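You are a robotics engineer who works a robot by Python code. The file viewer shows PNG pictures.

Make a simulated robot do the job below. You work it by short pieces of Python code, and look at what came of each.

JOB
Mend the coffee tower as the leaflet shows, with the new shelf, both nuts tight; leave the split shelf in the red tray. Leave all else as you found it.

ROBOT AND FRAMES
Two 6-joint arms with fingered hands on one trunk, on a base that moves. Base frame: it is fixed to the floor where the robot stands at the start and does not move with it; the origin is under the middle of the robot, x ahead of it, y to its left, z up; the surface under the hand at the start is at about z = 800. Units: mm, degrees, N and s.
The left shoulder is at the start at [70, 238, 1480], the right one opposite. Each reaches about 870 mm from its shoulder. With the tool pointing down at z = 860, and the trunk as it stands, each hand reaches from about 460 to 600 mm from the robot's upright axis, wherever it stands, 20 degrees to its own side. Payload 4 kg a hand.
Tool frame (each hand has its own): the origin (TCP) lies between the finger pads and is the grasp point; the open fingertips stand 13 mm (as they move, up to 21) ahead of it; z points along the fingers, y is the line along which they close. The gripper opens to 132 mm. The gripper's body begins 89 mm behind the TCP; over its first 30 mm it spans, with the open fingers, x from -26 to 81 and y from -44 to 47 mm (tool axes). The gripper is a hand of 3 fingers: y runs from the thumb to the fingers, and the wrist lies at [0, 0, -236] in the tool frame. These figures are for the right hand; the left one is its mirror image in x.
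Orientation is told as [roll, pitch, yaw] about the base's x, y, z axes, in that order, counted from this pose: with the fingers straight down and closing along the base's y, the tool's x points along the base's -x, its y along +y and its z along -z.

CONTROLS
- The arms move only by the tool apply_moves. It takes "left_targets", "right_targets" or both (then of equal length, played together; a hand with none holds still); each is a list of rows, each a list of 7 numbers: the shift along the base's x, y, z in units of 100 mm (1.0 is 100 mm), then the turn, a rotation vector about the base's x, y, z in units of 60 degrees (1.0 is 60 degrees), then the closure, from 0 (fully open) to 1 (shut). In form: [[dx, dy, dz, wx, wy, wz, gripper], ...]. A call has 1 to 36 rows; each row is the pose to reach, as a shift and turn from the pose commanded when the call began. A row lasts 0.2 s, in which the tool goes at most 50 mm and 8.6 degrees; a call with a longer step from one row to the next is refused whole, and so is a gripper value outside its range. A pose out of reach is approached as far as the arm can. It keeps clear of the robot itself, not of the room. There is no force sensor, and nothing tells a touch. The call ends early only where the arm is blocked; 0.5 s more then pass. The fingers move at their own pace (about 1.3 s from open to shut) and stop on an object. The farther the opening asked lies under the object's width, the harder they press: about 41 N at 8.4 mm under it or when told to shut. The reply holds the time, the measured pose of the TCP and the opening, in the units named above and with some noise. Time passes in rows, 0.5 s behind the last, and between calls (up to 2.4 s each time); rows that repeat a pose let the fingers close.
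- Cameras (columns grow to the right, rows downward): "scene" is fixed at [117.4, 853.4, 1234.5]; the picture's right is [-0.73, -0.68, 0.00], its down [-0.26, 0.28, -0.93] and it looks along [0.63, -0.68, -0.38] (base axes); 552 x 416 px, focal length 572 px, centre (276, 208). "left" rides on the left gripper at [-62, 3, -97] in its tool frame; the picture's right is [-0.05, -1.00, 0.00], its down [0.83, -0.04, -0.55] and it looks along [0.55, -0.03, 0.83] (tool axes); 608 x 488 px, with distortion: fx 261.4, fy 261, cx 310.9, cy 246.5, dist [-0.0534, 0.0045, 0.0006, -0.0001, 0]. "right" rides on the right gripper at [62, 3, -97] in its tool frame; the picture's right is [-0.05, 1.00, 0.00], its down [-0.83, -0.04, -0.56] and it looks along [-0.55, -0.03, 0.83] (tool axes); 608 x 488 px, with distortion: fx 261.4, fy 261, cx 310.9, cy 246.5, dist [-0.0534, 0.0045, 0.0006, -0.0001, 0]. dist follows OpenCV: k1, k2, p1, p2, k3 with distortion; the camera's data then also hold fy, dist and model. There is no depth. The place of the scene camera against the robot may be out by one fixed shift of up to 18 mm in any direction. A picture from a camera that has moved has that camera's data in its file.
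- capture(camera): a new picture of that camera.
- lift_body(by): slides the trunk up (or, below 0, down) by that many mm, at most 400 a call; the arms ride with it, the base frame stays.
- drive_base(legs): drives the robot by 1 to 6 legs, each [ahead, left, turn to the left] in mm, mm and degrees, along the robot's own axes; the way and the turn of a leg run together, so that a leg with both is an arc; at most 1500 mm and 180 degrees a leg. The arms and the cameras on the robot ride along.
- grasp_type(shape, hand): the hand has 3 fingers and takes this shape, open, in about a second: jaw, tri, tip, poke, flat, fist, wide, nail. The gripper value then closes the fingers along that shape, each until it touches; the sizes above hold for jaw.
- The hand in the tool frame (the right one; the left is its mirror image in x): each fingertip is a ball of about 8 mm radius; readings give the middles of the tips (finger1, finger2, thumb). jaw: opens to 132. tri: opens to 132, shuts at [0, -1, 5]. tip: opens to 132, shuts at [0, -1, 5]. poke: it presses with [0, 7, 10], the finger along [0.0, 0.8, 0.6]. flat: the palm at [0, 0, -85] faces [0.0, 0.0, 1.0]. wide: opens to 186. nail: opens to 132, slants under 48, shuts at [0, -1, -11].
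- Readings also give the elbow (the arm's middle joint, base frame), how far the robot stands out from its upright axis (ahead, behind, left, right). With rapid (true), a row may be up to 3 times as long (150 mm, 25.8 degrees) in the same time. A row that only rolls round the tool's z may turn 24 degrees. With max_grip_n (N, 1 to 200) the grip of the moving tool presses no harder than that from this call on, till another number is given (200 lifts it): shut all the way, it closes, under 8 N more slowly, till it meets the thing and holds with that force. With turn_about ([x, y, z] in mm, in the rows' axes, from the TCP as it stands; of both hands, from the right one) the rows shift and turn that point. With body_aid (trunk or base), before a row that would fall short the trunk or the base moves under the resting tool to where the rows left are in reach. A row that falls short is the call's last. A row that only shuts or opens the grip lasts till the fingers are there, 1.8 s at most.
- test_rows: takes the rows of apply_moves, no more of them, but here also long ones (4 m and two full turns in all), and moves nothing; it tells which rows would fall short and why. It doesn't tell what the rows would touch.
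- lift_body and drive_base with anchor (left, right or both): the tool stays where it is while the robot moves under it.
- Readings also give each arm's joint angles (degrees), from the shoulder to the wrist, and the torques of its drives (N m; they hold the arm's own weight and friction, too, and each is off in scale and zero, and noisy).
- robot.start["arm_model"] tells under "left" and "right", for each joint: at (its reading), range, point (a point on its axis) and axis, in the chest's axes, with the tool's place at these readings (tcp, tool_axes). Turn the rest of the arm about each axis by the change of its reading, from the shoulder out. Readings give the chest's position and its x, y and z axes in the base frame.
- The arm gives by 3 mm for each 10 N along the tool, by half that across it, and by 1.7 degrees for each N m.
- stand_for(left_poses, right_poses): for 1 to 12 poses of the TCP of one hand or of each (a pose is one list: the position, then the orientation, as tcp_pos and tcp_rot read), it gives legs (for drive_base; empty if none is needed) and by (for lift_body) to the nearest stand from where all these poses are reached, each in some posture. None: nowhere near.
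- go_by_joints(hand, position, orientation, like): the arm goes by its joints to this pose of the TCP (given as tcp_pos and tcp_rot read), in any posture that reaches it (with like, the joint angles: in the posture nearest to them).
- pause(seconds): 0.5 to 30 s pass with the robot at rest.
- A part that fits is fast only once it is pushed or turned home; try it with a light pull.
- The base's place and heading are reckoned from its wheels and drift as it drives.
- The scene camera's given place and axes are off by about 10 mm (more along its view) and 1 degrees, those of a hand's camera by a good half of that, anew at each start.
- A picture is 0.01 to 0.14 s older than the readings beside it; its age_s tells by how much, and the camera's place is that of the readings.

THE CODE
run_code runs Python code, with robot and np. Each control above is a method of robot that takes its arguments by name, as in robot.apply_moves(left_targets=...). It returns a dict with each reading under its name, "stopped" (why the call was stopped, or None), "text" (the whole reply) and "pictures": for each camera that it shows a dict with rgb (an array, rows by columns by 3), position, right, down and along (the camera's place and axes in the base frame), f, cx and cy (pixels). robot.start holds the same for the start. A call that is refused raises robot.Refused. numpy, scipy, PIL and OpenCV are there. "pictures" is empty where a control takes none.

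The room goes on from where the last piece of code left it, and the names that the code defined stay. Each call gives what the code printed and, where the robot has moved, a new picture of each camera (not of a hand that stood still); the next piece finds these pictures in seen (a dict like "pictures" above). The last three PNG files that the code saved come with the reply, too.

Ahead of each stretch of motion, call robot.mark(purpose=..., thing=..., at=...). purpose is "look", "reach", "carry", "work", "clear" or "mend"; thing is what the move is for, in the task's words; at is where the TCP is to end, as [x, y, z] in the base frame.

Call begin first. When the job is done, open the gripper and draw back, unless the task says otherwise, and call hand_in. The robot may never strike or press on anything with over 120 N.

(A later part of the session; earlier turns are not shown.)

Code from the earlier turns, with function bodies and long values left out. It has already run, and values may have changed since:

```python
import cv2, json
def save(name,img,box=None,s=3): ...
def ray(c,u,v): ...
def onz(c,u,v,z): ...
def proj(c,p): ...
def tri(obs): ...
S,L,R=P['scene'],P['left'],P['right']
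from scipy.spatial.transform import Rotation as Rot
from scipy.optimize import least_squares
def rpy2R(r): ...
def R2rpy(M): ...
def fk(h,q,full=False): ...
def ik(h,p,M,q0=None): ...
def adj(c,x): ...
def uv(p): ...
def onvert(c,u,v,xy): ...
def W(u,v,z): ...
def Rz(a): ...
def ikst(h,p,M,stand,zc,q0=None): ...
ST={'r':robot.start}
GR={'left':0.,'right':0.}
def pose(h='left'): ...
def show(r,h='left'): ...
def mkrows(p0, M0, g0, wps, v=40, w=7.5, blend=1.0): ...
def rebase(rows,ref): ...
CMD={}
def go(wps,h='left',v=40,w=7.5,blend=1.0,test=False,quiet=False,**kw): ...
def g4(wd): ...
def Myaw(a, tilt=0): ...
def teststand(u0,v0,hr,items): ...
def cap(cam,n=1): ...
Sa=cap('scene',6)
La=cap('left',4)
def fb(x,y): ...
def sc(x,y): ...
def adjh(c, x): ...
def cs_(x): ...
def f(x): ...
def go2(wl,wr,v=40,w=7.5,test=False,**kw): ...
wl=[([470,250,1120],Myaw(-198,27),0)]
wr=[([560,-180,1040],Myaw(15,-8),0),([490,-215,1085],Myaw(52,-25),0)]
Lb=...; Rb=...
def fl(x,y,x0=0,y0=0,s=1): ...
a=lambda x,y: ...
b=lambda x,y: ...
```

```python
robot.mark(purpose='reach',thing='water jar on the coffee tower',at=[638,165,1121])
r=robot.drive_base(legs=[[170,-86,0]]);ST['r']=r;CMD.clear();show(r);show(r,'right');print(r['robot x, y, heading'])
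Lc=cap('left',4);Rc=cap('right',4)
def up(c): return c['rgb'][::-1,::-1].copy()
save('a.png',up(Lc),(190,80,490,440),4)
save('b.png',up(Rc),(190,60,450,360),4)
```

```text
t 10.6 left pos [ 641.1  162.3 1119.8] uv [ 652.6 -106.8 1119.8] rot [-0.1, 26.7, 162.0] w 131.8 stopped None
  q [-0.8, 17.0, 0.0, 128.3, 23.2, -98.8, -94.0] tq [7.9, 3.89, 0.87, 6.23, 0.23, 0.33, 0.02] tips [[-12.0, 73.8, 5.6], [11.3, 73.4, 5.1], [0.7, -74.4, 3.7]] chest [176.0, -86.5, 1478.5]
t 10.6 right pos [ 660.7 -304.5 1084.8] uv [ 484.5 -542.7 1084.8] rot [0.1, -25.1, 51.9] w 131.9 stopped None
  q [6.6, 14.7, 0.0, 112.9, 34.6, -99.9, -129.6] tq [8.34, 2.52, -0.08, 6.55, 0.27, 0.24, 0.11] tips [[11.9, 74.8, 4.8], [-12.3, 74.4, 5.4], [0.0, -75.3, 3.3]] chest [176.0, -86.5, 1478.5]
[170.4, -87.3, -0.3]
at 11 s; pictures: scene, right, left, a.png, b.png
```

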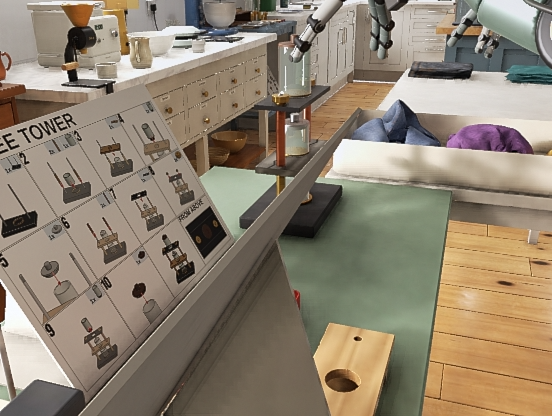

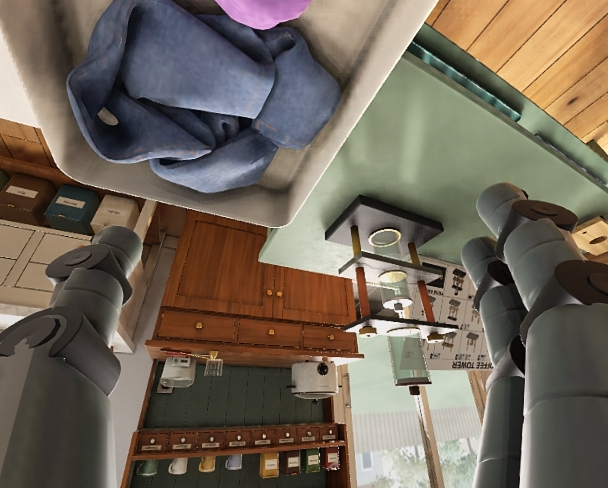

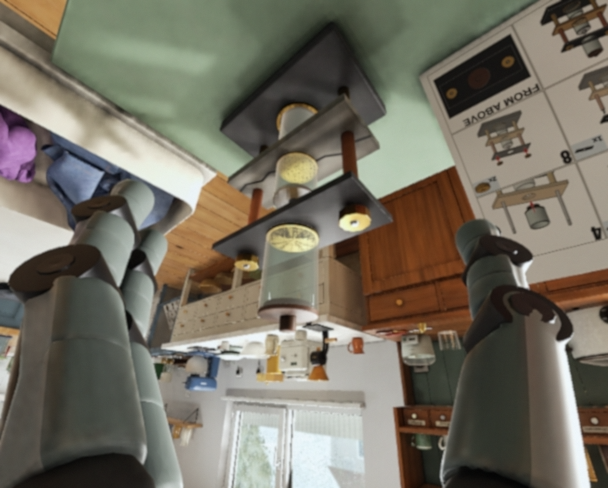

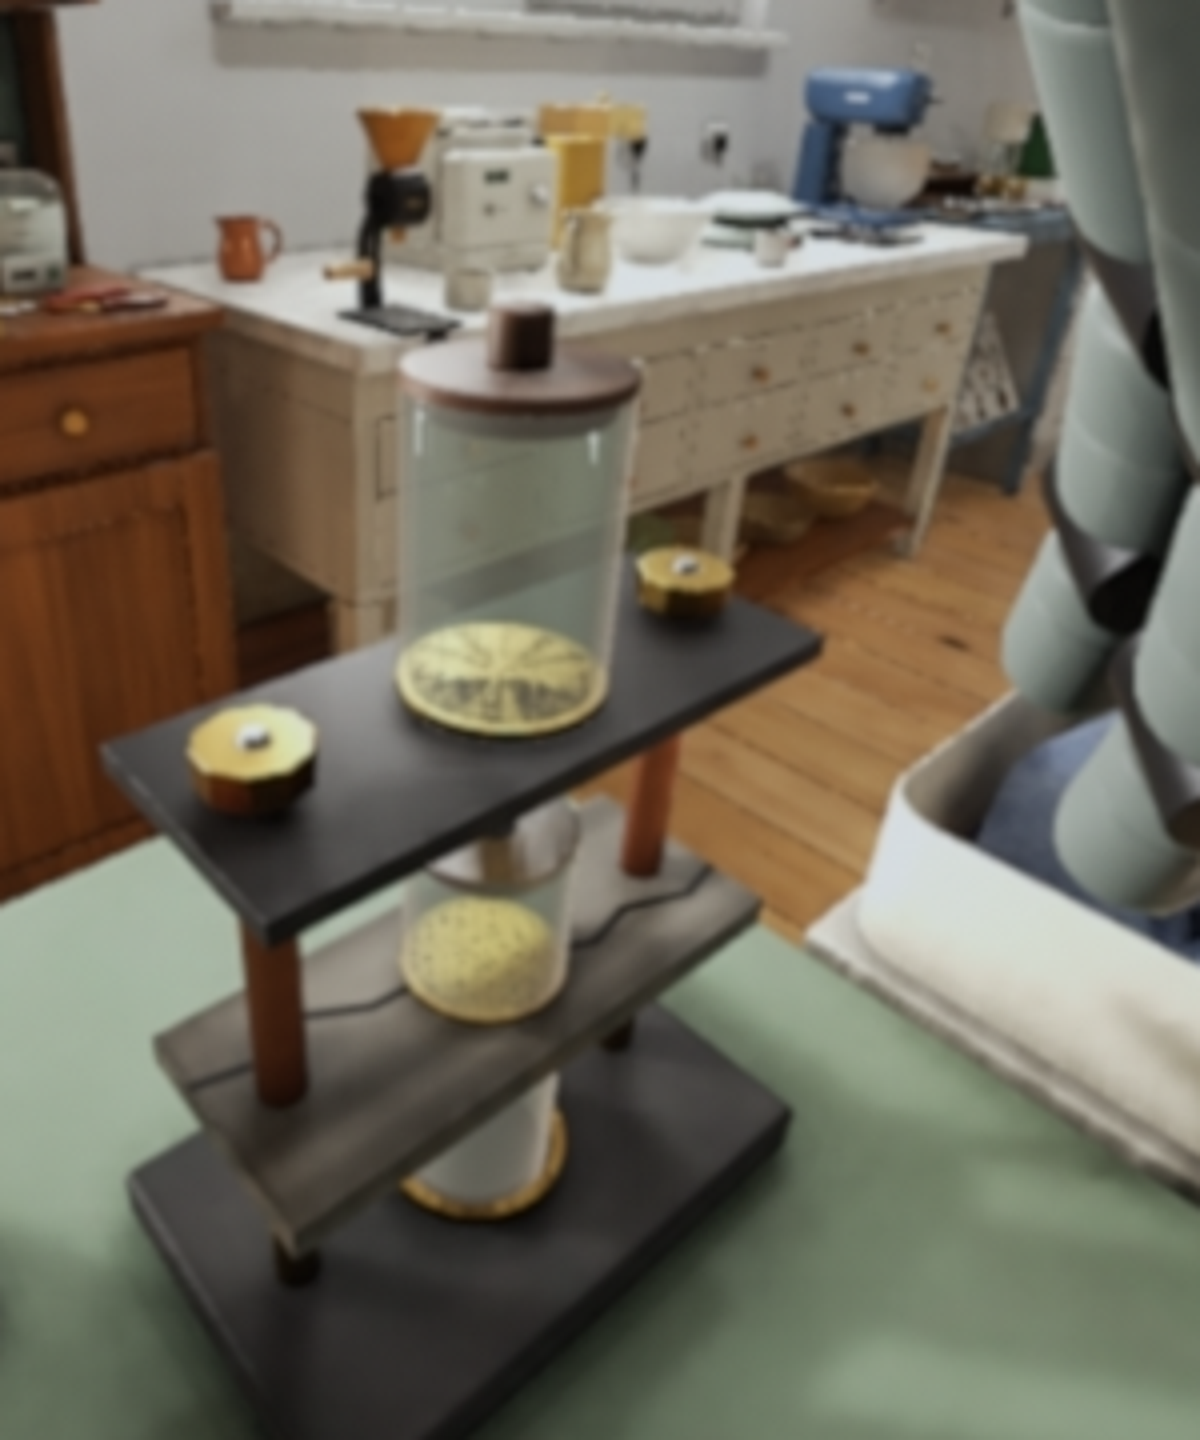

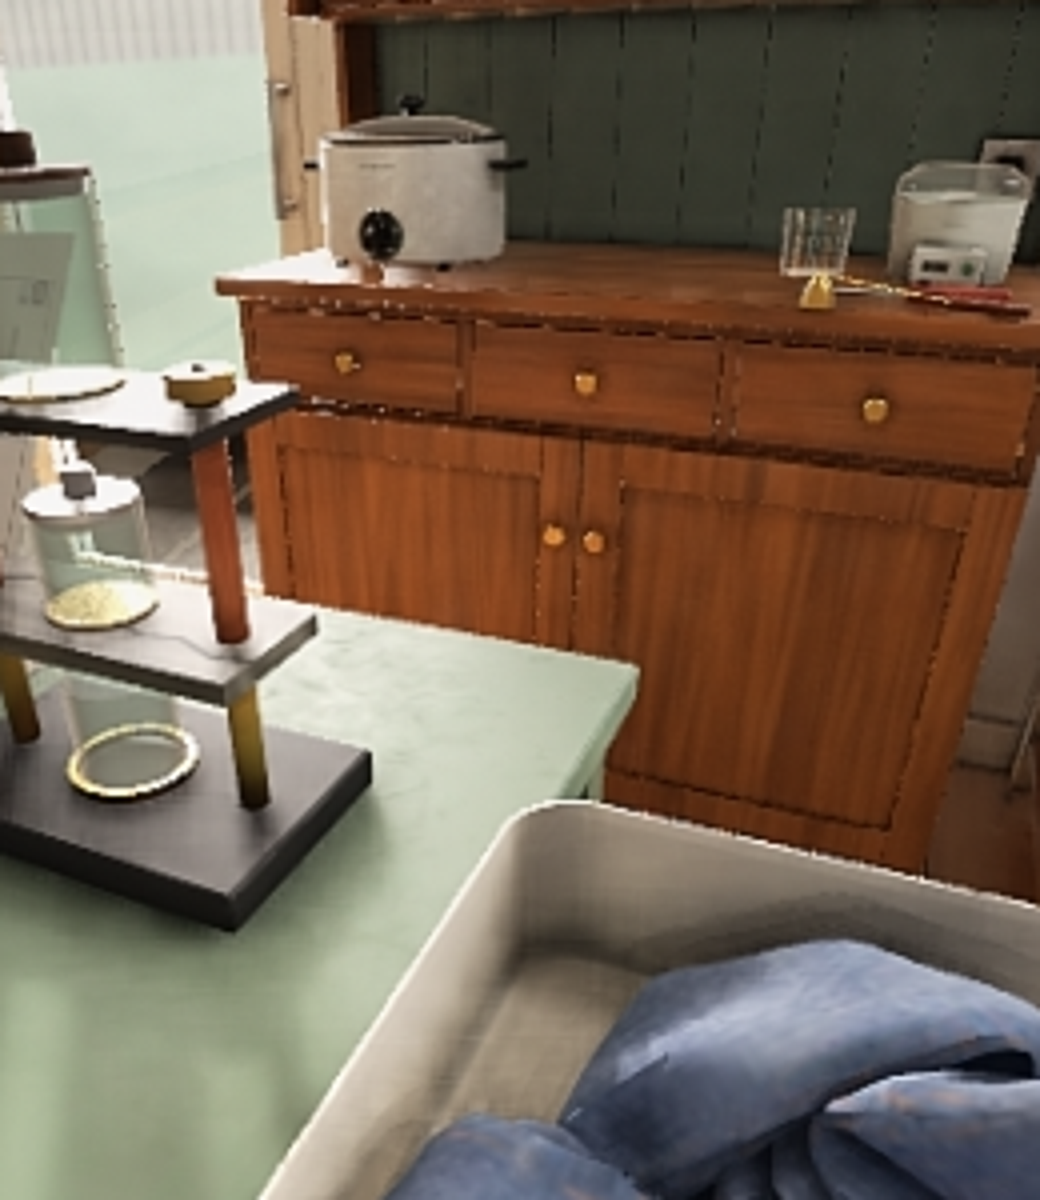

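```python
TP=dict(cx=789,cy=96,yaw=23.5,zt=800,zb=819,bw=70,bl=110,zs=919,sw=40,sl=102,zp=1027,pw=38,pl=102,rs=80,zn=1042,zr=1046,zk=1131,zl=1117,zj=1029,zc=921,zg=823)
def tpt(T,n):
    k,*s=n.split('_')
    if k in('p','s','b','bb'):
        w_,l_,z={'p':(T['pw'],T['pl'],T['zp']),'s':(T['sw'],T['sl'],T['zs']),'b':(T['bw'],T['bl'],T['zb']),'bb':(T['bw'],T['bl'],T['zt'])}[k]
        a_=w_ if s[0][0]=='F' else -w_;b_=l_ if s[0][1]=='L' else -l_
    else:
        a_=0;b_=0 if not s else (T['rs'] if s[0]=='L' else -T['rs']);z=T[k]
    return np.array([T['cx'],T['cy'],0])+Rz(T['yaw'])@[a_,b_,z]
VIEWS={}
def addview(name,c,cam,pre,conv,d,sig=.6): VIEWS[name]=dict(c=c,cam=cam,pre=pre,o={k:conv(*v) for k,v in d.items()},sig=sig)
addview('Lc',Lc,'L',0,lambda x,y:fl(x,y,190,80,4),dict(p_FL=(102,748),p_NL=(270,925),p_NR=(823,635),s_FL=(153,1041),s_NL=(298,1240),s_NR=(760,898),s_FR=(608,797),b_FL=(128,1175),b_NR=(793,1108),zn_L=(252,742),zr_L=(253,733),zn_R=(686,570),zr_R=(686,562),zk=(522,311),zl=(520,372),zj=(502,675),zc=(485,957)))
addview('Rc',Rc,'R',0,lambda x,y:fl(x,y,190,60,4),dict(p_NR=(190,437),p_FR=(297,386),s_NR=(226,687),s_FR=(317,613),b_NR=(236,900),b_FR=(371,751),bb_NR=(235,931),zg=(133,760),zn_R=(199,372),zc=(101,604)))
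addview('Lb',Lb,'L',1,lambda x,y:fl(x,y,150,50,4),dict(p_FL=(488,606),p_NL=(608,668),p_NR=(930,566),s_FL=(494,834),s_NL=(600,905),s_NR=(897,768),b_FL=(454,970),b_NL=(625,1128),b_NR=(922,936),bb_NL=(625,1155),zg=(696,941),zn_L=(588,588),zn_R=(843,522),zk=(748,338),zc=(709,789),zj=(728,578)))
addview('Rb',Rb,'R',1,lambda x,y:fl(x,y,0,0,2),dict(zn_L=(547,279),zn_R=(700,290),zk=(619,179),b_NL=(509,490),b_NR=(695,538),p_NL=(510,301),p_NR=(714,317),zg=(620,477),b_FR=(728,472),s_NR=(703,435)),.9)
addview('La',La,'L',1,fb,dict(bb_NL=(1147,885),b_FL=(1155,640),s_NL=(1296,716)),1.2)
addview('Sa',Sa,'S',1,sc,dict(p_FL=(145,512),p_NL=(418,530),s_FL=(151,882),s_NL=(385,908),b_FL=(57,1185),b_NL=(503,1243),b_NR=(672,992),bb_NL=(500,1306),zn_L=(304,455),zk=(390,90),zl=(390,140),zr_L=(308,432)),.5)
CAL=dict(L=np.zeros(6),R=np.zeros(6),S=np.zeros(6),odo=np.zeros(3))
def calc(c,cam='L',pre=0,K=None,e=None):
    K=K or CAL;c=adjh(c,K[cam])
    if pre:
        Ro=Rz(K['odo'][2]);c['position']=Ro@c['position']+[K['odo'][0],K['odo'][1],0]
        for k in('right','down','along'): c[k]=Ro@c[k]
    return c if e is None else adj(c,e)
def fit(extra=None):
    keys=list(TP);n=len(keys);vs=list(VIEWS)
    def un(x): return dict(zip(keys,x[:n])),dict(L=x[n:n+6],R=x[n+6:n+12],S=x[n+12:n+18],odo=x[n+18:n+21]),x[n+21:].reshape(-1,6)
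    def f(x,det=False):
        T,K,E=un(x);r=[]
        for vn,e in zip(vs,E):
            V=VIEWS[vn];c=calc(V['c'],V['cam'],V['pre'],K,e)
            d=(proj(c,[tpt(T,k) for k in V['o']])-np.array(list(V['o'].values())))
            if det: print(vn,'rms',np.sqrt((d**2).mean()).round(2),'e',e.round(2),[(k,x) for k,x in zip(V['o'],d) if abs(x).max()>1.3])
            r+=list(d.ravel()/V['sig'])+list(e[:3]/.5)+list(e[3:]/.1)
        for k in'LR': r+=list(K[k][:3]/4)+list(K[k][3:]/.6)
        r+=list(K['S'][:3]/14)+list(K['S'][3:]/.8)+list(K['odo']/[2,2,.2])
        if extra: r+=list(extra(T,K))
        return np.array(r)
    x0=np.r_[[TP[k] for k in keys],CAL['L'],CAL['R'],CAL['S'],CAL['odo'],np.zeros(6*len(vs))]
    r=least_squares(f,x0,loss='soft_l1');f(r.x,True);T,K,E=un(r.x);TP.update(T);CAL.update(K)
    sd=np.sqrt(np.diag(np.linalg.pinv(r.jac.T@r.jac)))
    print({k:(round(float(v),1),round(float(s),1)) for (k,v),s in zip(TP.items(),sd)})
    with np.printoptions(precision=2): print(CAL,'sdL',sd[n:n+6])
fit()
# fingertip check in the left picture
p,M=pose();cl=dict(Lc);im=cv2.resize(Lc['rgb'],None,fx=2,fy=2,interpolation=cv2.INTER_CUBIC)
def camt(h='left',K=None):
    c=dict(Lc);c['position']=np.array([-62.,3,-97]);p_,M_=np.zeros(3),None
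    B=np.array([[-0.0517,-0.9986,-0.0005],[0.8316,-0.0428,-0.5538],[0.5531,-0.029,0.8326]])
    c['right'],c['down'],c['along']=B;return adjh(c,(K or CAL)['L'])
print(M.T@Lc['right'],M.T@Lc['down'],M.T@Lc['along'],M.T@(Lc['position']-p))
def sphere(c,cn,rad):
    d=np.array(cn)-c['position'];D=np.linalg.norm(d);d/=D;e1=np.cross(d,[.3,.5,.8]);e1/=np.linalg.norm(e1);e2=np.cross(d,e1);s=rad/D
    t=np.linspace(0,2*np.pi,40)[:,None];return proj(c,c['position']+100*(np.sqrt(1-s*s)*d+s*(np.cos(t)*e1+np.sin(t)*e2)))
for t in ST['r']['left_fingertips']:
    cv2.polylines(im,[((sphere(camt(),t,8)+.5)*2-.5).round().astype(np.int32)],True,(255,0,0),1)
save('a.png',im,(100,300,1100,600),1.6)
```

```text
Lc rms 0.49 e [ 0.  0. -0.  0.  0.  0.] [('s_NL', array([1.2, 1.4]))]
Rc rms 0.4 e [ 0.  -0.1 -0.2 -0.1  0.  -0. ] [('b_NR', array([ 1.5, -0.1]))]
Lb rms 0.46 e [ 0.  -0.1  0.1 -0.  -0.  -0. ] []
Rb rms 0.35 e [-0.   0.1  0.1  0.1 -0.   0. ] []
La rms 1.85 e [-0.  0. -0.  0. -0.  0.] [('b_FL', array([0.2, 1.9])), ('s_NL', array([-0.2, -4. ]))]
Sa rms 0.98 e [-0.  0.  0.  0.  0. -0.] [('s_NL', array([4.3, 0.4])), ('zr_L', array([-0.7,  1.5]))]
{'cx': (785.4, 2.4), 'cy': (96.6, 2.4), 'yaw': (23.9, 0.3), 'zt': (805.5, 4.6), 'zb': (824.7, 4.4), 'bw': (69.3, 0.8), 'bl': (109.7, 1.0), 'zs': (921.4, 4.0), 'sw': (39.0, 0.6), 'sl': (101.7, 1.0), 'zp': (1031.0, 3.8), 'pw': (39.7, 0.5), 'pl': (101.5, 1.0), 'rs': (79.8, 0.8), 'zn': (1045.3, 3.8), 'zr': (1048.3, 3.8), 'zk': (1134.6, 3.9), 'zl': (1120.3, 3.8), 'zj': (1034.6, 3.8), 'zc': (925.7, 4.1), 'zg': (831.3, 4.6)}
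{'L': array([-1.4 ,  3.96,  0.49, -0.87, -0.02,  0.41]), 'R': array([ 1.18, -1.39,  6.46,  0.26,  0.23,  0.11]), 'S': array([ -6.8 ,   1.48, -21.3 ,  -0.67,  -0.12,   0.38]), 'odo': array([-1.04,  0.35,  0.1 ])} sdL [2.14 3.41 2.66 0.21 0.32 0.21]
[-0.1 -1.   0. ] [ 0.8 -0.  -0.6] [ 0.6 -0.   0.8] [-61.3   4.  -98.9]
at 11 s; pictures: a.png
```

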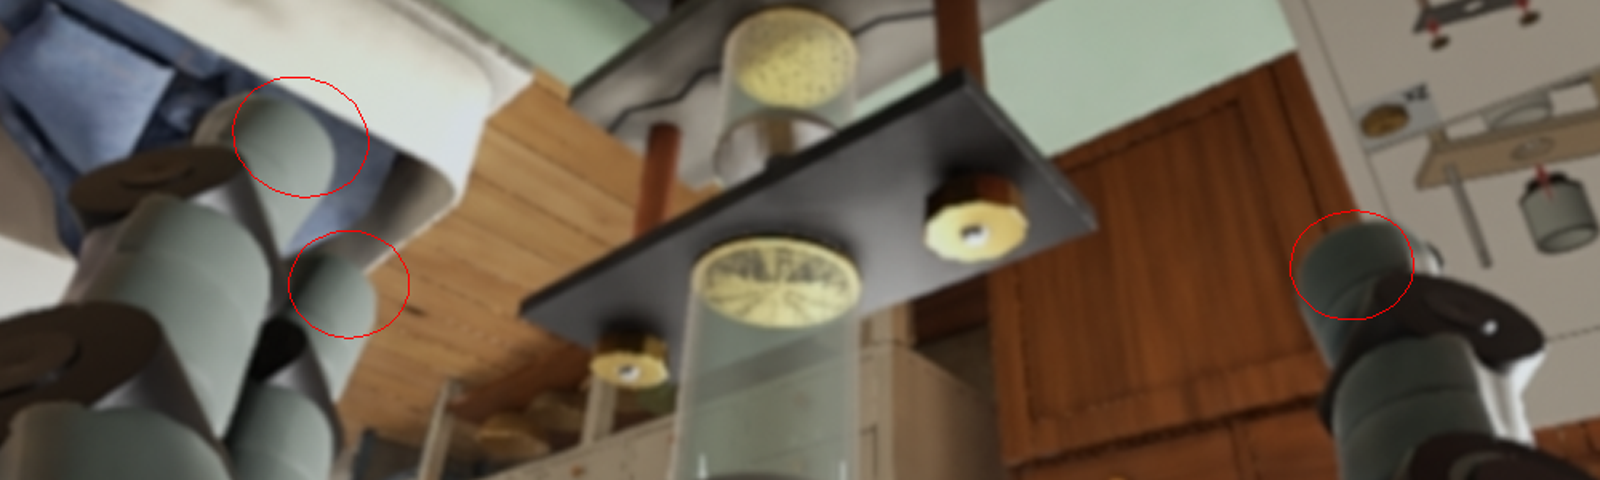

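```python
BT=np.array([[-0.0517,-0.9986,-0.0005],[0.8316,-0.0428,-0.5538],[0.5531,-0.029,0.8326]])
# nominal camera mounting from the first readings
M0_=rpy2R(robot.start['left_tcp_rot']);print(np.round(np.stack([L['right'],L['down'],L['along']])@M0_*1000)/1,M0_.T@(L['position']-np.array(robot.start['left_tcp_pos'])))
cs=[robot.capture(camera='left') for i in range(6)];print(cs[0].keys())
with np.printoptions(precision=4):
    for c in cs: c=c['pictures']['left'];print(c['position'],c['along'])
yj=-185
wp=[([735,115,1112],Myaw(yj,6),g4(105)),([786,97,1098],Myaw(yj),g4(100),20)]
go(wp+[([786,97,1125],None,None),([720,120,1125],Myaw(yj,0),None)],test=True)
```

```text
[[ -54. -999.   -2.]
 [ 832.  -44. -553.]
 [ 552.  -31.  833.]] [-60.7   4.6 -97.4]
dict_keys(['stopped', 'text', 'taken', 'pictures'])
[ 545.5  189.  1180.6] [ 0.8358 -0.2399 -0.494 ]
[ 545.5  189.  1180.6] [ 0.8358 -0.2399 -0.494 ]
[ 545.5  189.  1180.6] [ 0.8358 -0.2399 -0.494 ]
[ 545.5  189.  1180.6] [ 0.8358 -0.2399 -0.494 ]
[ 545.5  189.  1180.6] [ 0.8358 -0.2399 -0.494 ]
[ 545.5  189.  1180.6] [ 0.8358 -0.2399 -0.494 ]
11 left hand would fall short: row 9, 10, 11, 12 (row 9: joint 5 at its end (1 is at the shoulder); short by 13.0 mm and 0.0 degrees; no clear posture reaches the last pose from here; it does with the base -71.0 mm ahead and 71.0 to the left; it does with the tool turned by [-1.0, -15.0, 0.0] degrees about the base axes; with body_aid the robot looks for a place from which the rows are in reach)
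left fingertips at the last pose, as now bent (base frame): [[702.0, 47.0, 1121.0], [725.0, 45.0, 1121.0], [727.0, 194.0, 1122.0]]
at 11 s; pictures: scene
```

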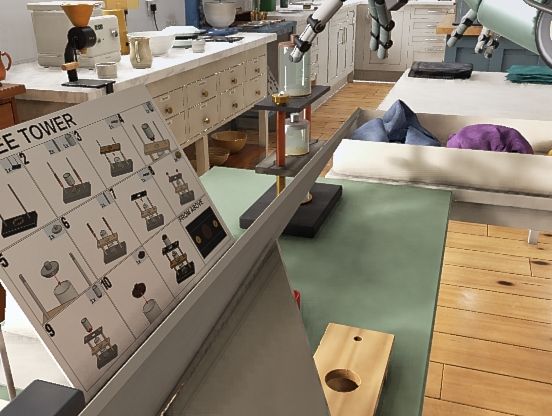

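```python
Jp=W(745,52,0)[:2]
out=[([786,97,1118],None,None,10),([740,100,1120],Myaw(yj,11),None),([665,125,1108],Myaw(yj,19),None),([630,240,1010],Myaw(yj,4),None),([*Jp,920],Myaw(yj),None)]
if go(wp+out,test=True):
    robot.mark(purpose='reach',thing='water jar on the coffee tower',at=[786,97,1098])
    r=go(wp)
    Ld=cap('left',3);Sd=cap('scene',3);Rd=cap('right',3)
    p,M=pose();print(M.T@(Ld['position']-p))
    save('a.png',up(Ld),None,2)
    save('b.png',Sd['rgb'],(230,0,370,130),7)
    save('c.png',up(Rd),(130,0,300,200),5)
```

```text
21 every row is in reach
left fingertips at the last pose, as now bent (base frame): [[644.0, 272.0, 916.0], [668.0, 270.0, 916.0], [669.0, 419.0, 917.0]]
t 13.0 left pos [ 785.5   94.6 1097.9] uv [ 758.1 -226.5 1097.9] rot [0.2, 0.0, 174.9] w 96.0 stopped None
  q [41.2, -6.4, 0.0, 68.0, -4.9, -109.2, -92.2] tq [16.92, -0.69, 1.04, 6.73, 0.17, 0.01, -0.01] tips [[-11.0, 57.2, 3.7], [11.6, 57.7, 5.3], [-0.4, -60.0, 3.7]] chest [175.9, -86.0, 1478.6]
[-62.8   1.4 -97.5]
at 13 s; pictures: scene, left, a.png, b.png, c.png
```

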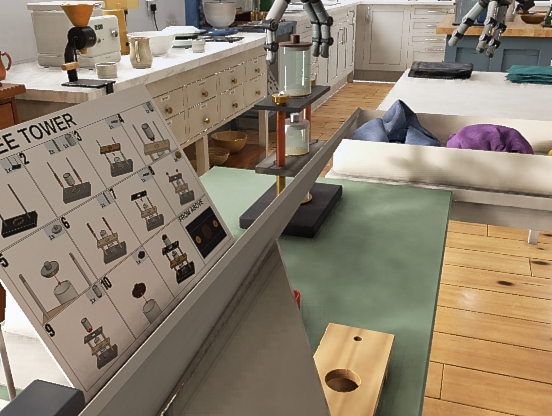

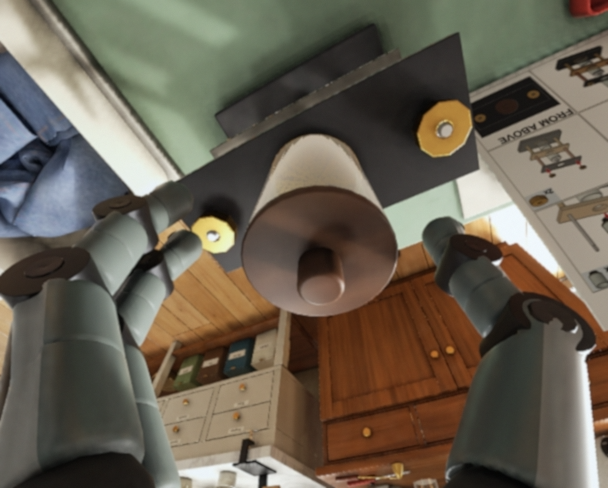

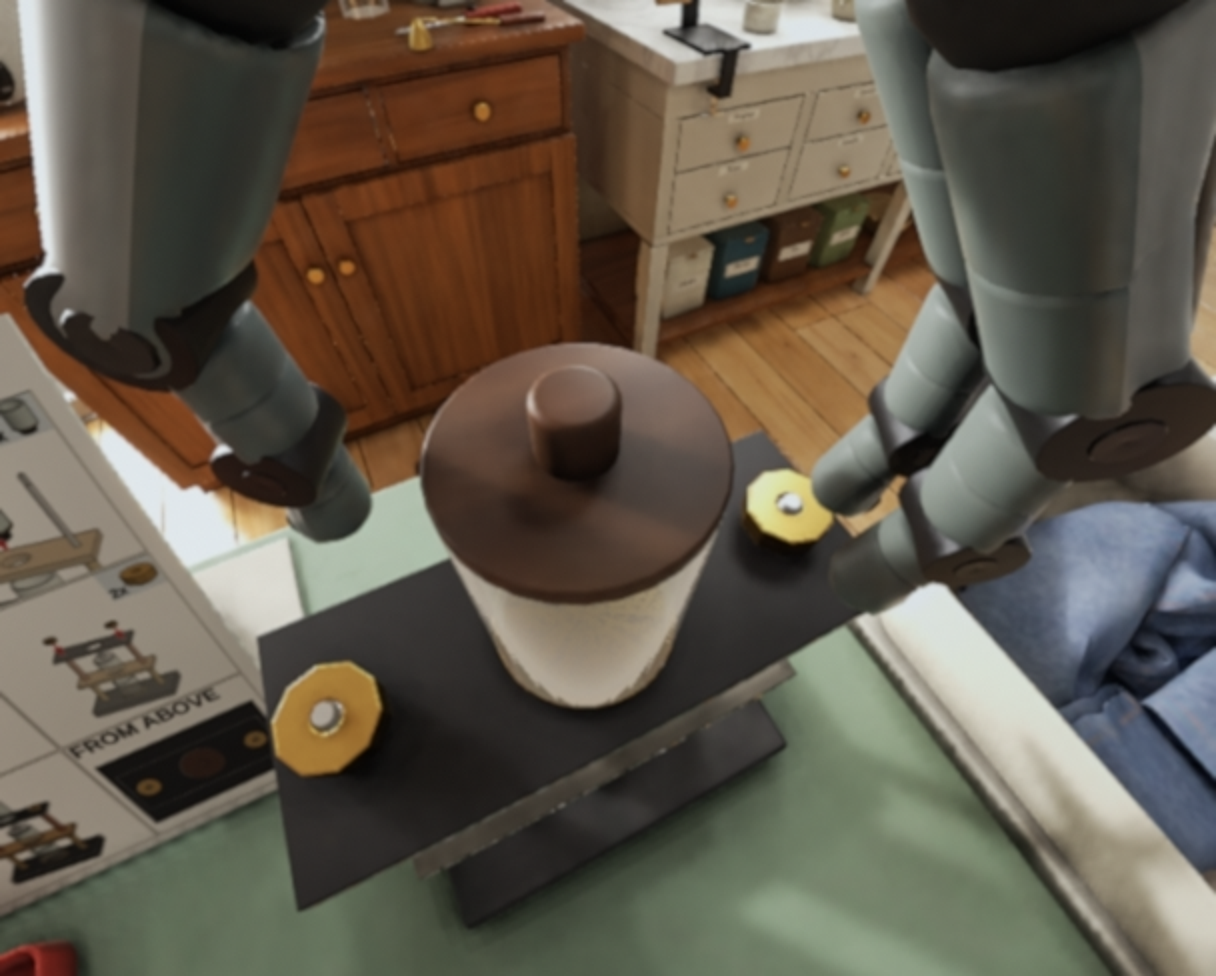

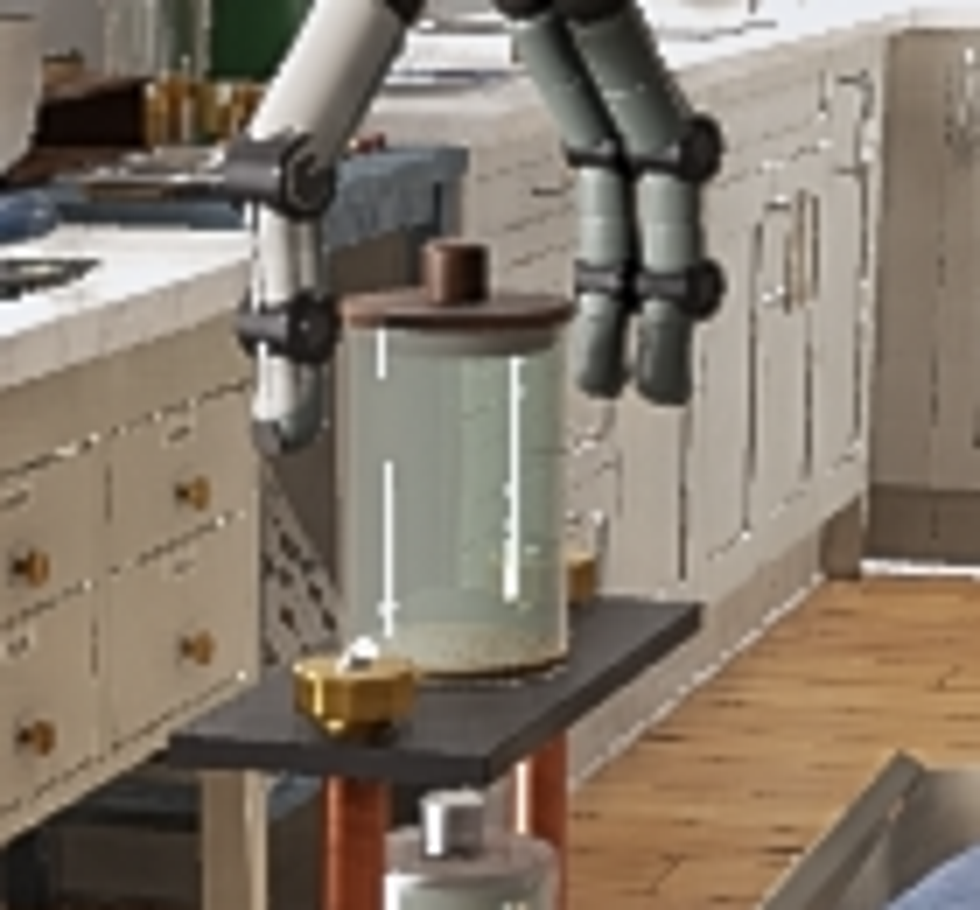

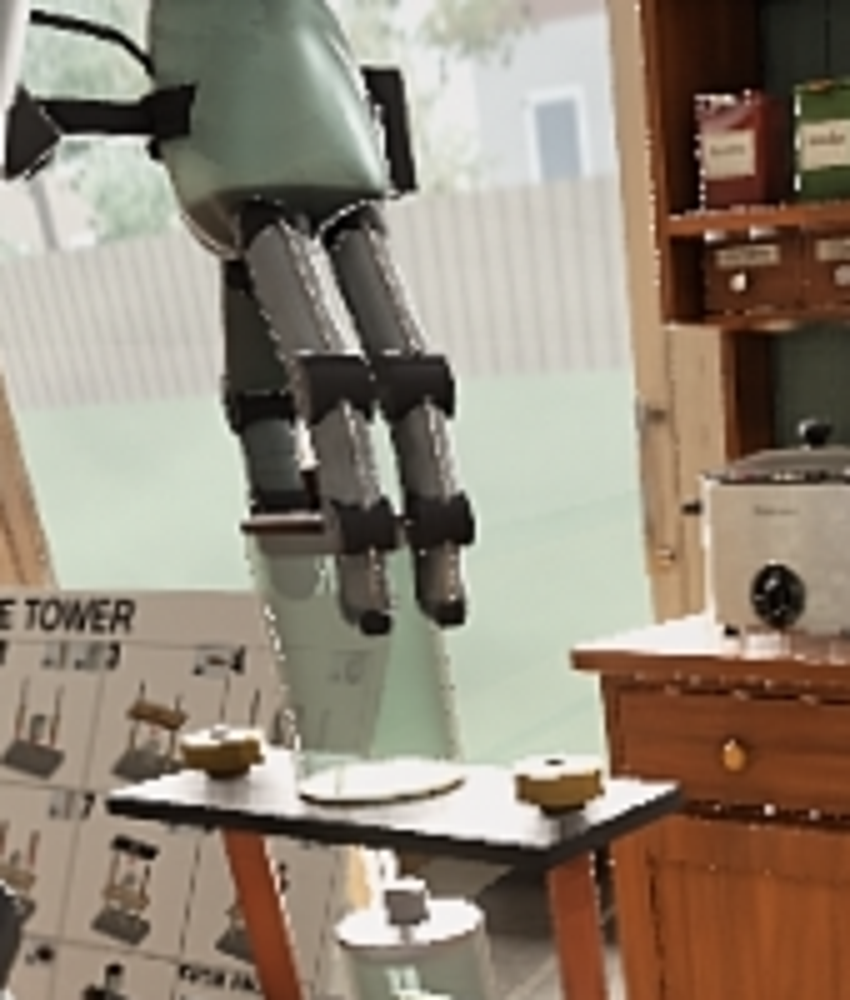

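```python
addview('Ld',Ld,'L',0,lambda x,y:fl(x,y,0,0,2),dict(p_FL=(258,637),p_NL=(299,910),p_FR=(764,430),zr_L=(324,714),zr_R=(789,502),zn_L=(327,718),zn_R=(789,508),zk=(574,393),b_NR=(786,743),s_NR=(795,672)))
del VIEWS['La'];VIEWS['Sa']['o'].pop('s_NL')
fit()
def tcp_from_cam(c):
    M=np.stack([c['right'],c['down'],c['along']],1)@BT
    u_,_,vt=np.linalg.svd(M);M=u_@vt
    return np.array(c['position'])-M@[-62,3,-97],M
p,M=tcp_from_cam(Ld);print(p,R2rpy(M),'jar in tool',M.T@(tpt(TP,'zl')-p))
im=cv2.resize(Ld['rgb'],None,fx=2,fy=2,interpolation=cv2.INTER_CUBIC)
def poly(im,pts,s=2,col=(255,0,0),closed=True): cv2.polylines(im,[(((np.array(pts)+.5)*s-.5)*16).round().astype(np.int32)],closed,col,1,cv2.LINE_AA,4)
def circ(cn,r,M=np.eye(3)):
    t=np.linspace(0,2*np.pi,40,endpoint=False);return np.array(cn)+np.stack([r*np.cos(t),r*np.sin(t),0*t],1)@M.T
c=calc(Ld)
for t in ST['r']['left_fingertips']: poly(im,sphere(camt(),t,8))
poly(im,proj(c,circ(tpt(TP,'zl'),29)),col=(0,255,0))
for k in('zn_L','zn_R'): poly(im,proj(c,circ(tpt(TP,k),15)),col=(0,255,0))
save('a.png',im,(250,150,1000,680),2)
```

```text
Lc rms 0.48 e [ 0.2  0.1 -0.1  0.1  0.   0. ] [('s_NL', array([0.9, 1.3])), ('s_FR', array([1.5, 0.2]))]
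Rc rms 0.34 e [ 0.  -0.1 -0.2 -0.1  0.  -0. ] []
Lb rms 0.53 e [-0.  -0.1  0.1 -0.  -0.1 -0. ] [('s_NL', array([-0.5, -1.5]))]
Rb rms 0.39 e [-0.1  0.1  0.1  0.1 -0.   0. ] []
Sa rms 0.5 e [-0.  0. -0.  0.  0.  0.] [('zr_L', array([-0.5,  1.9]))]
Ld rms 0.77 e [-0.1 -0.1 -0.  -0.  -0.   0.1] [('p_FR', array([ 1.7, -0. ])), ('zn_R', array([0.2, 2. ]))]
{'cx': (785.4, 2.1), 'cy': (98.0, 3.6), 'yaw': (24.0, 0.2), 'zt': (800.5, 2.6), 'zb': (819.8, 2.5), 'bw': (69.5, 0.7), 'bl': (110.4, 0.9), 'zs': (916.5, 2.4), 'sw': (39.7, 0.5), 'sl': (101.8, 0.8), 'zp': (1027.1, 2.5), 'pw': (40.1, 0.4), 'pl': (101.6, 0.8), 'rs': (79.5, 0.7), 'zn': (1041.3, 2.6), 'zr': (1043.9, 2.6), 'zk': (1132.0, 3.0), 'zl': (1117.1, 2.9), 'zj': (1030.8, 2.6), 'zc': (921.1, 2.4), 'zg': (826.2, 2.7)}
{'L': array([-1.85,  1.34,  0.35, -0.72,  0.31,  0.24]), 'R': array([ 1.81, -3.96,  7.43,  0.34,  0.19,  0.05]), 'S': array([ -6.47,   6.04, -26.49,  -0.68,  -0.25,   0.38]), 'odo': array([-1.89,  0.73,  0.05])} sdL [3.56 2.74 2.94 0.17 0.17 0.17]
[ 785.1   96.1 1098.5] [  0.3   0.1 174.9] jar in tool [  0.2  -1.8 -18.5]
at 13 s; pictures: a.png
```

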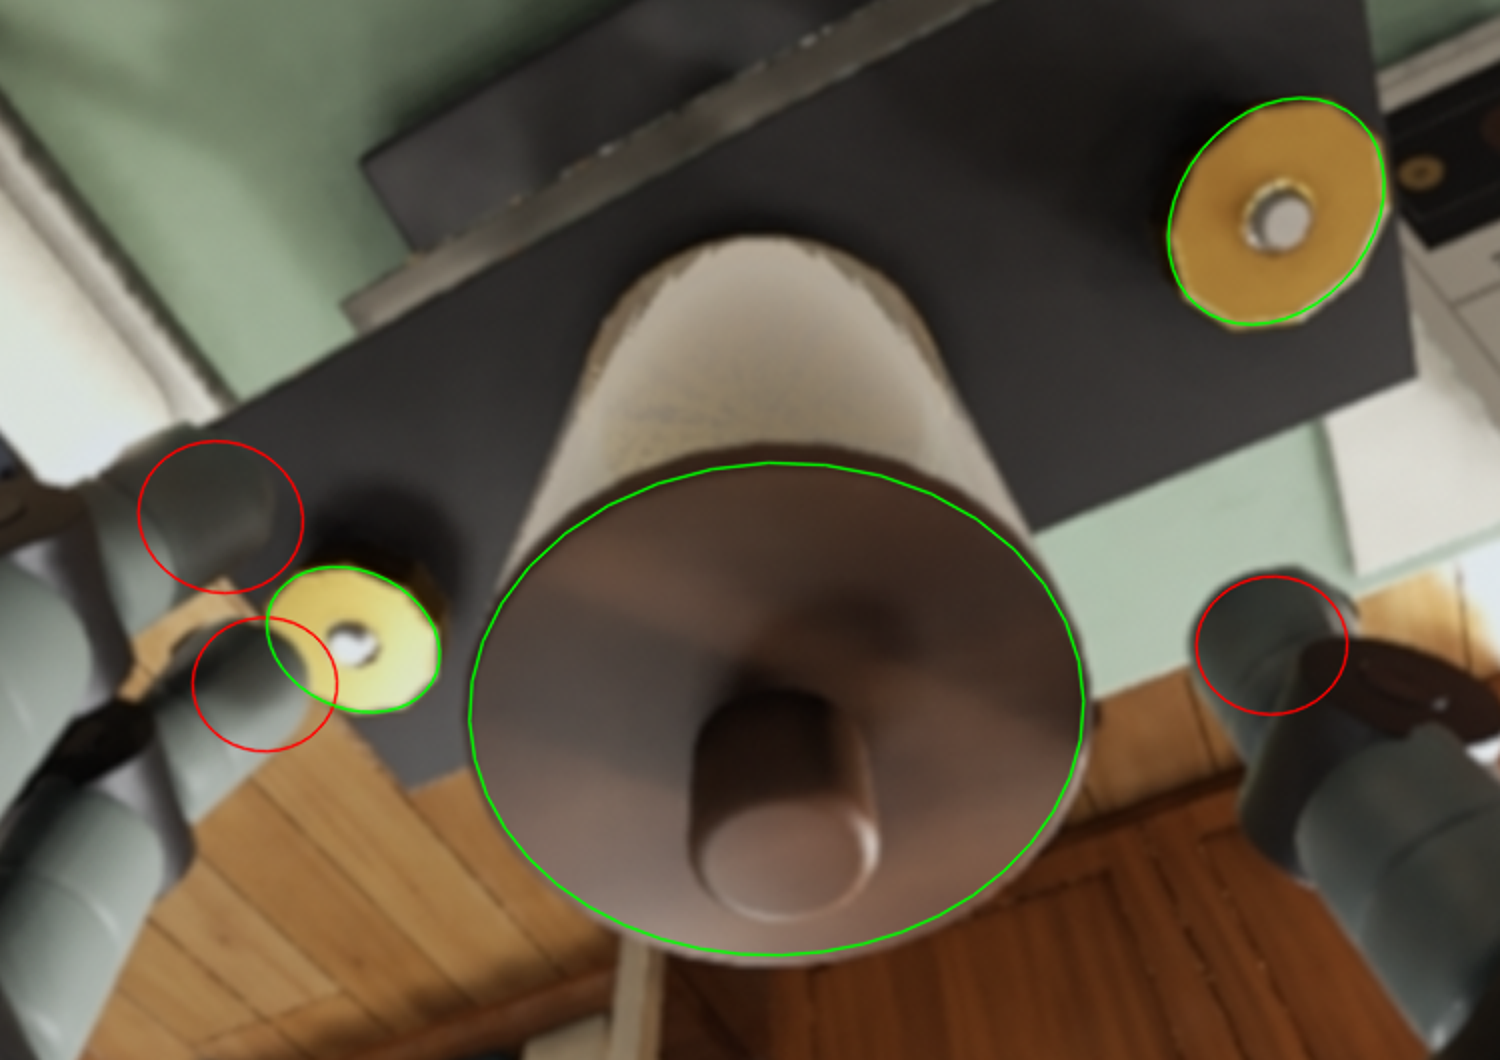

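```python
r=go([([786.3,100,1097],None,g4(70),5),(None,None,1.0)],max_grip_n=14,blend=.5)
Le=cap('left',2)
robot.mark(purpose='carry',thing='water jar with its lid',at=[*Jp,880])
r=go([([786.3,100,1119],None,None,10)])
Lf=cap('left',2);Sf=cap('scene',3);Rf=cap('right',3)
save('a.png',np.hstack([up(Le)[130:400,130:480],up(Lf)[130:400,130:480]]),None,2)
save('b.png',Sf['rgb'],(230,0,370,130),7)
save('c.png',up(Rf),(130,0,300,200),5)
print(tcp_from_cam(Le)[0],tcp_from_cam(Lf)[0])
```

```text
t 15.0 left pos [ 786.3   98.7 1097.8] uv [ 760.4 -223.  1097.8] rot [0.3, 0.0, 174.9] w 50.1 stopped None
  q [41.3, -6.0, 0.0, 67.8, -4.5, -109.1, -92.3] tq [16.89, 0.56, 0.85, 6.67, -0.22, -0.06, -0.02] tips [[-12.2, 28.6, 5.6], [11.6, 28.8, 4.9], [-0.4, -38.0, 3.9]] chest [176.1, -86.4, 1478.6]
t 16.3 left pos [ 785.    98.7 1120.3] uv [ 759.2 -222.5 1120.3] rot [0.2, 0.0, 174.9] w 50.2 stopped None
  q [42.3, -6.2, 0.0, 70.3, -4.7, -112.4, -92.5] tq [18.73, -1.44, 0.93, 6.85, 0.09, -0.05, -0.01] tips [[-12.2, 28.6, 5.6], [11.6, 28.8, 4.9], [-0.4, -38.0, 3.9]] chest [175.7, -85.8, 1479.7]
[ 785.4   99.1 1097.7] [ 784.7   99.  1119.5]
at 16 s; pictures: scene, left, a.png, b.png, c.png
```

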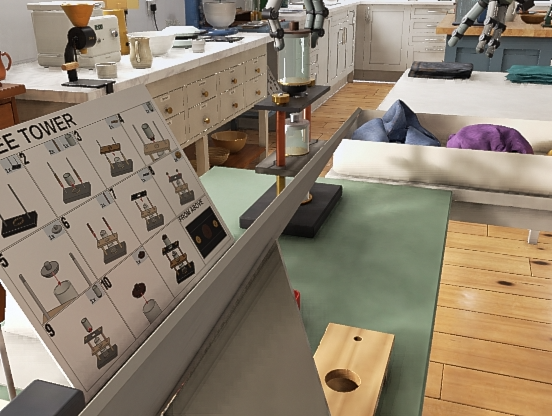

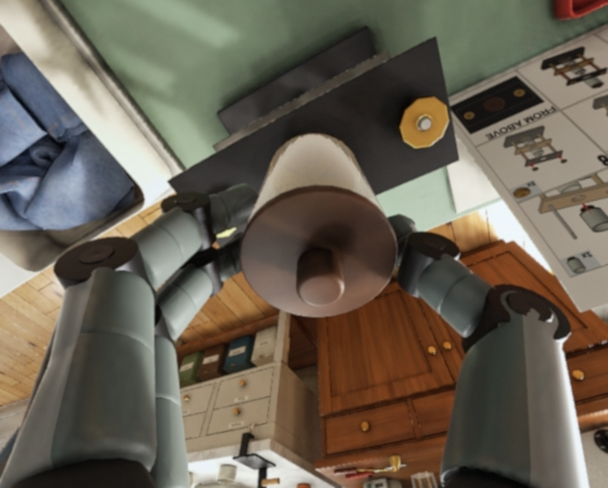

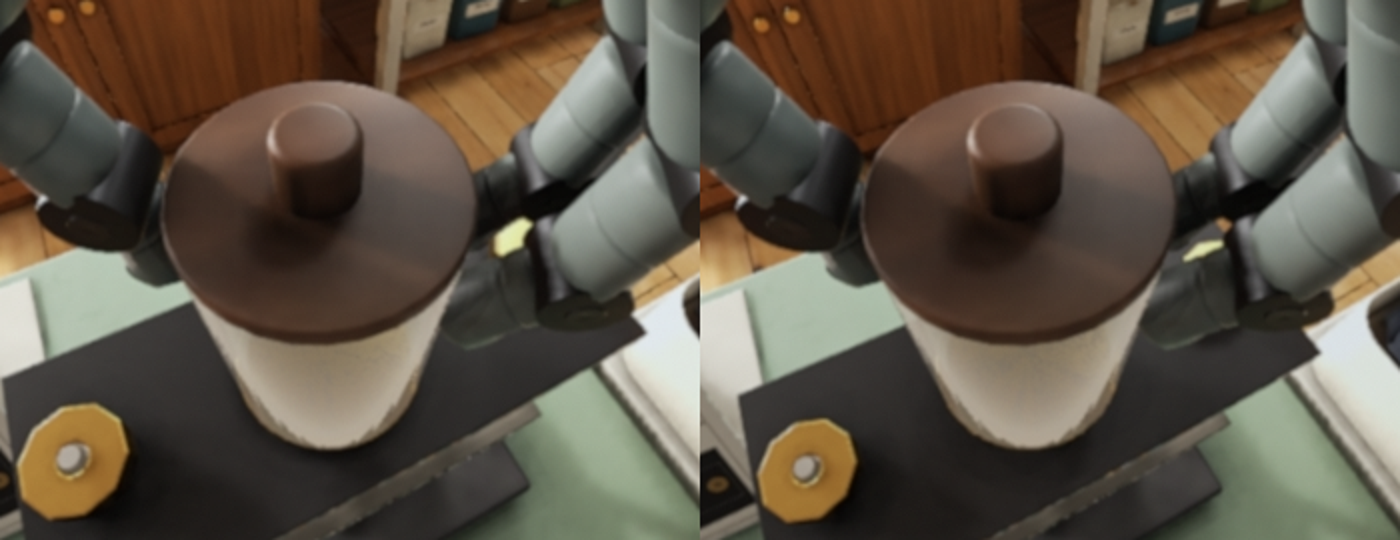

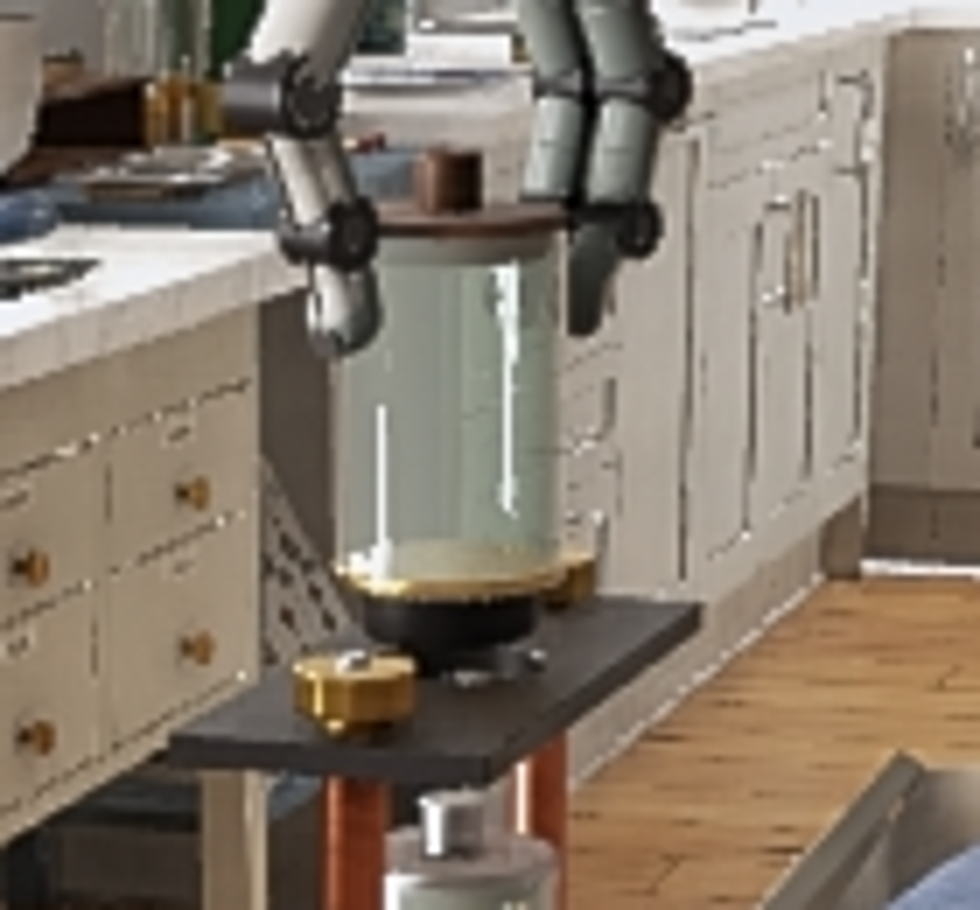

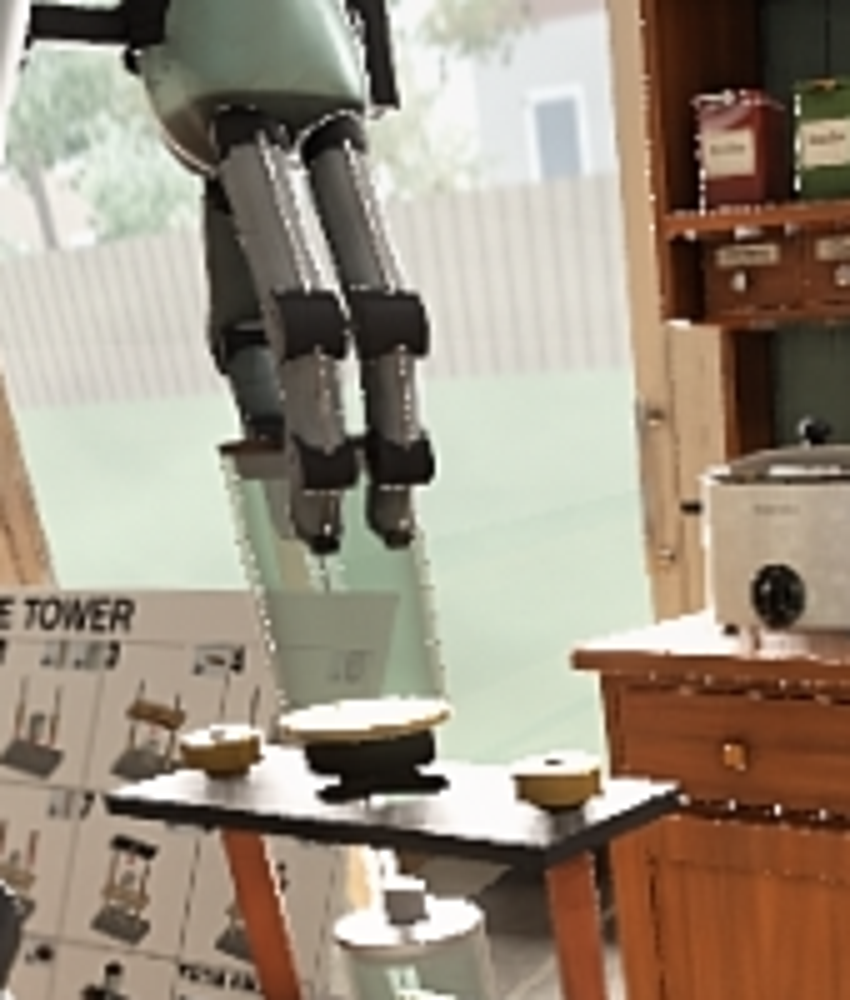

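```python
JAR=dict(cmd=np.array([786.3,100,1097]),img=Le)
r=go(out[1:4]+[([*Jp,910],Myaw(yj),None),([*Jp,889],None,None,10)])
Lg=cap('left',2);Rg=cap('right',3)
r=go([([*Jp,881],None,None,4)],blend=.5)
Lh=cap('left',2);Rh=cap('right',3)
print(tcp_from_cam(Lg)[0],tcp_from_cam(Lh)[0])
save('a.png',np.hstack([up(Lg)[130:400,130:480],up(Lh)[130:400,130:480]]),None,2)
save('c.png',np.hstack([up(Rg)[80:280,80:280],up(Rh)[80:280,80:280]]),None,3.5)
```

```text
t 20.0 left pos [662.2 345.1 889.5] uv [744.9  52.4 889.5] rot [0.2, 0.3, 174.8] w 50.2 stopped None
  q [17.2, 22.9, 0.0, 61.4, 22.3, -80.4, -105.8] tq [12.68, 6.96, 0.92, 6.42, 0.03, -0.05, 0.02] tips [[-12.2, 28.6, 5.6], [11.6, 28.8, 4.9], [-0.4, -38.0, 3.9]] chest [176.0, -85.5, 1479.0]
t 20.9 left pos [661.8 344.1 884.5] uv [744.1  51.7 884.5] rot [-0.1, 0.2, 175.0] w 50.2 stopped None
  q [17.7, 22.6, 0.0, 59.7, 21.8, -79.3, -106.2] tq [11.6, 5.84, 0.86, 5.01, 0.06, 0.15, -0.07] tips [[-12.2, 28.6, 5.6], [11.6, 28.8, 4.9], [-0.4, -38.0, 3.9]] chest [174.0, -85.4, 1479.9]
[661.8 344.3 890. ] [661.9 344.7 883.8]
at 21 s; pictures: scene, left, a.png, c.png
```

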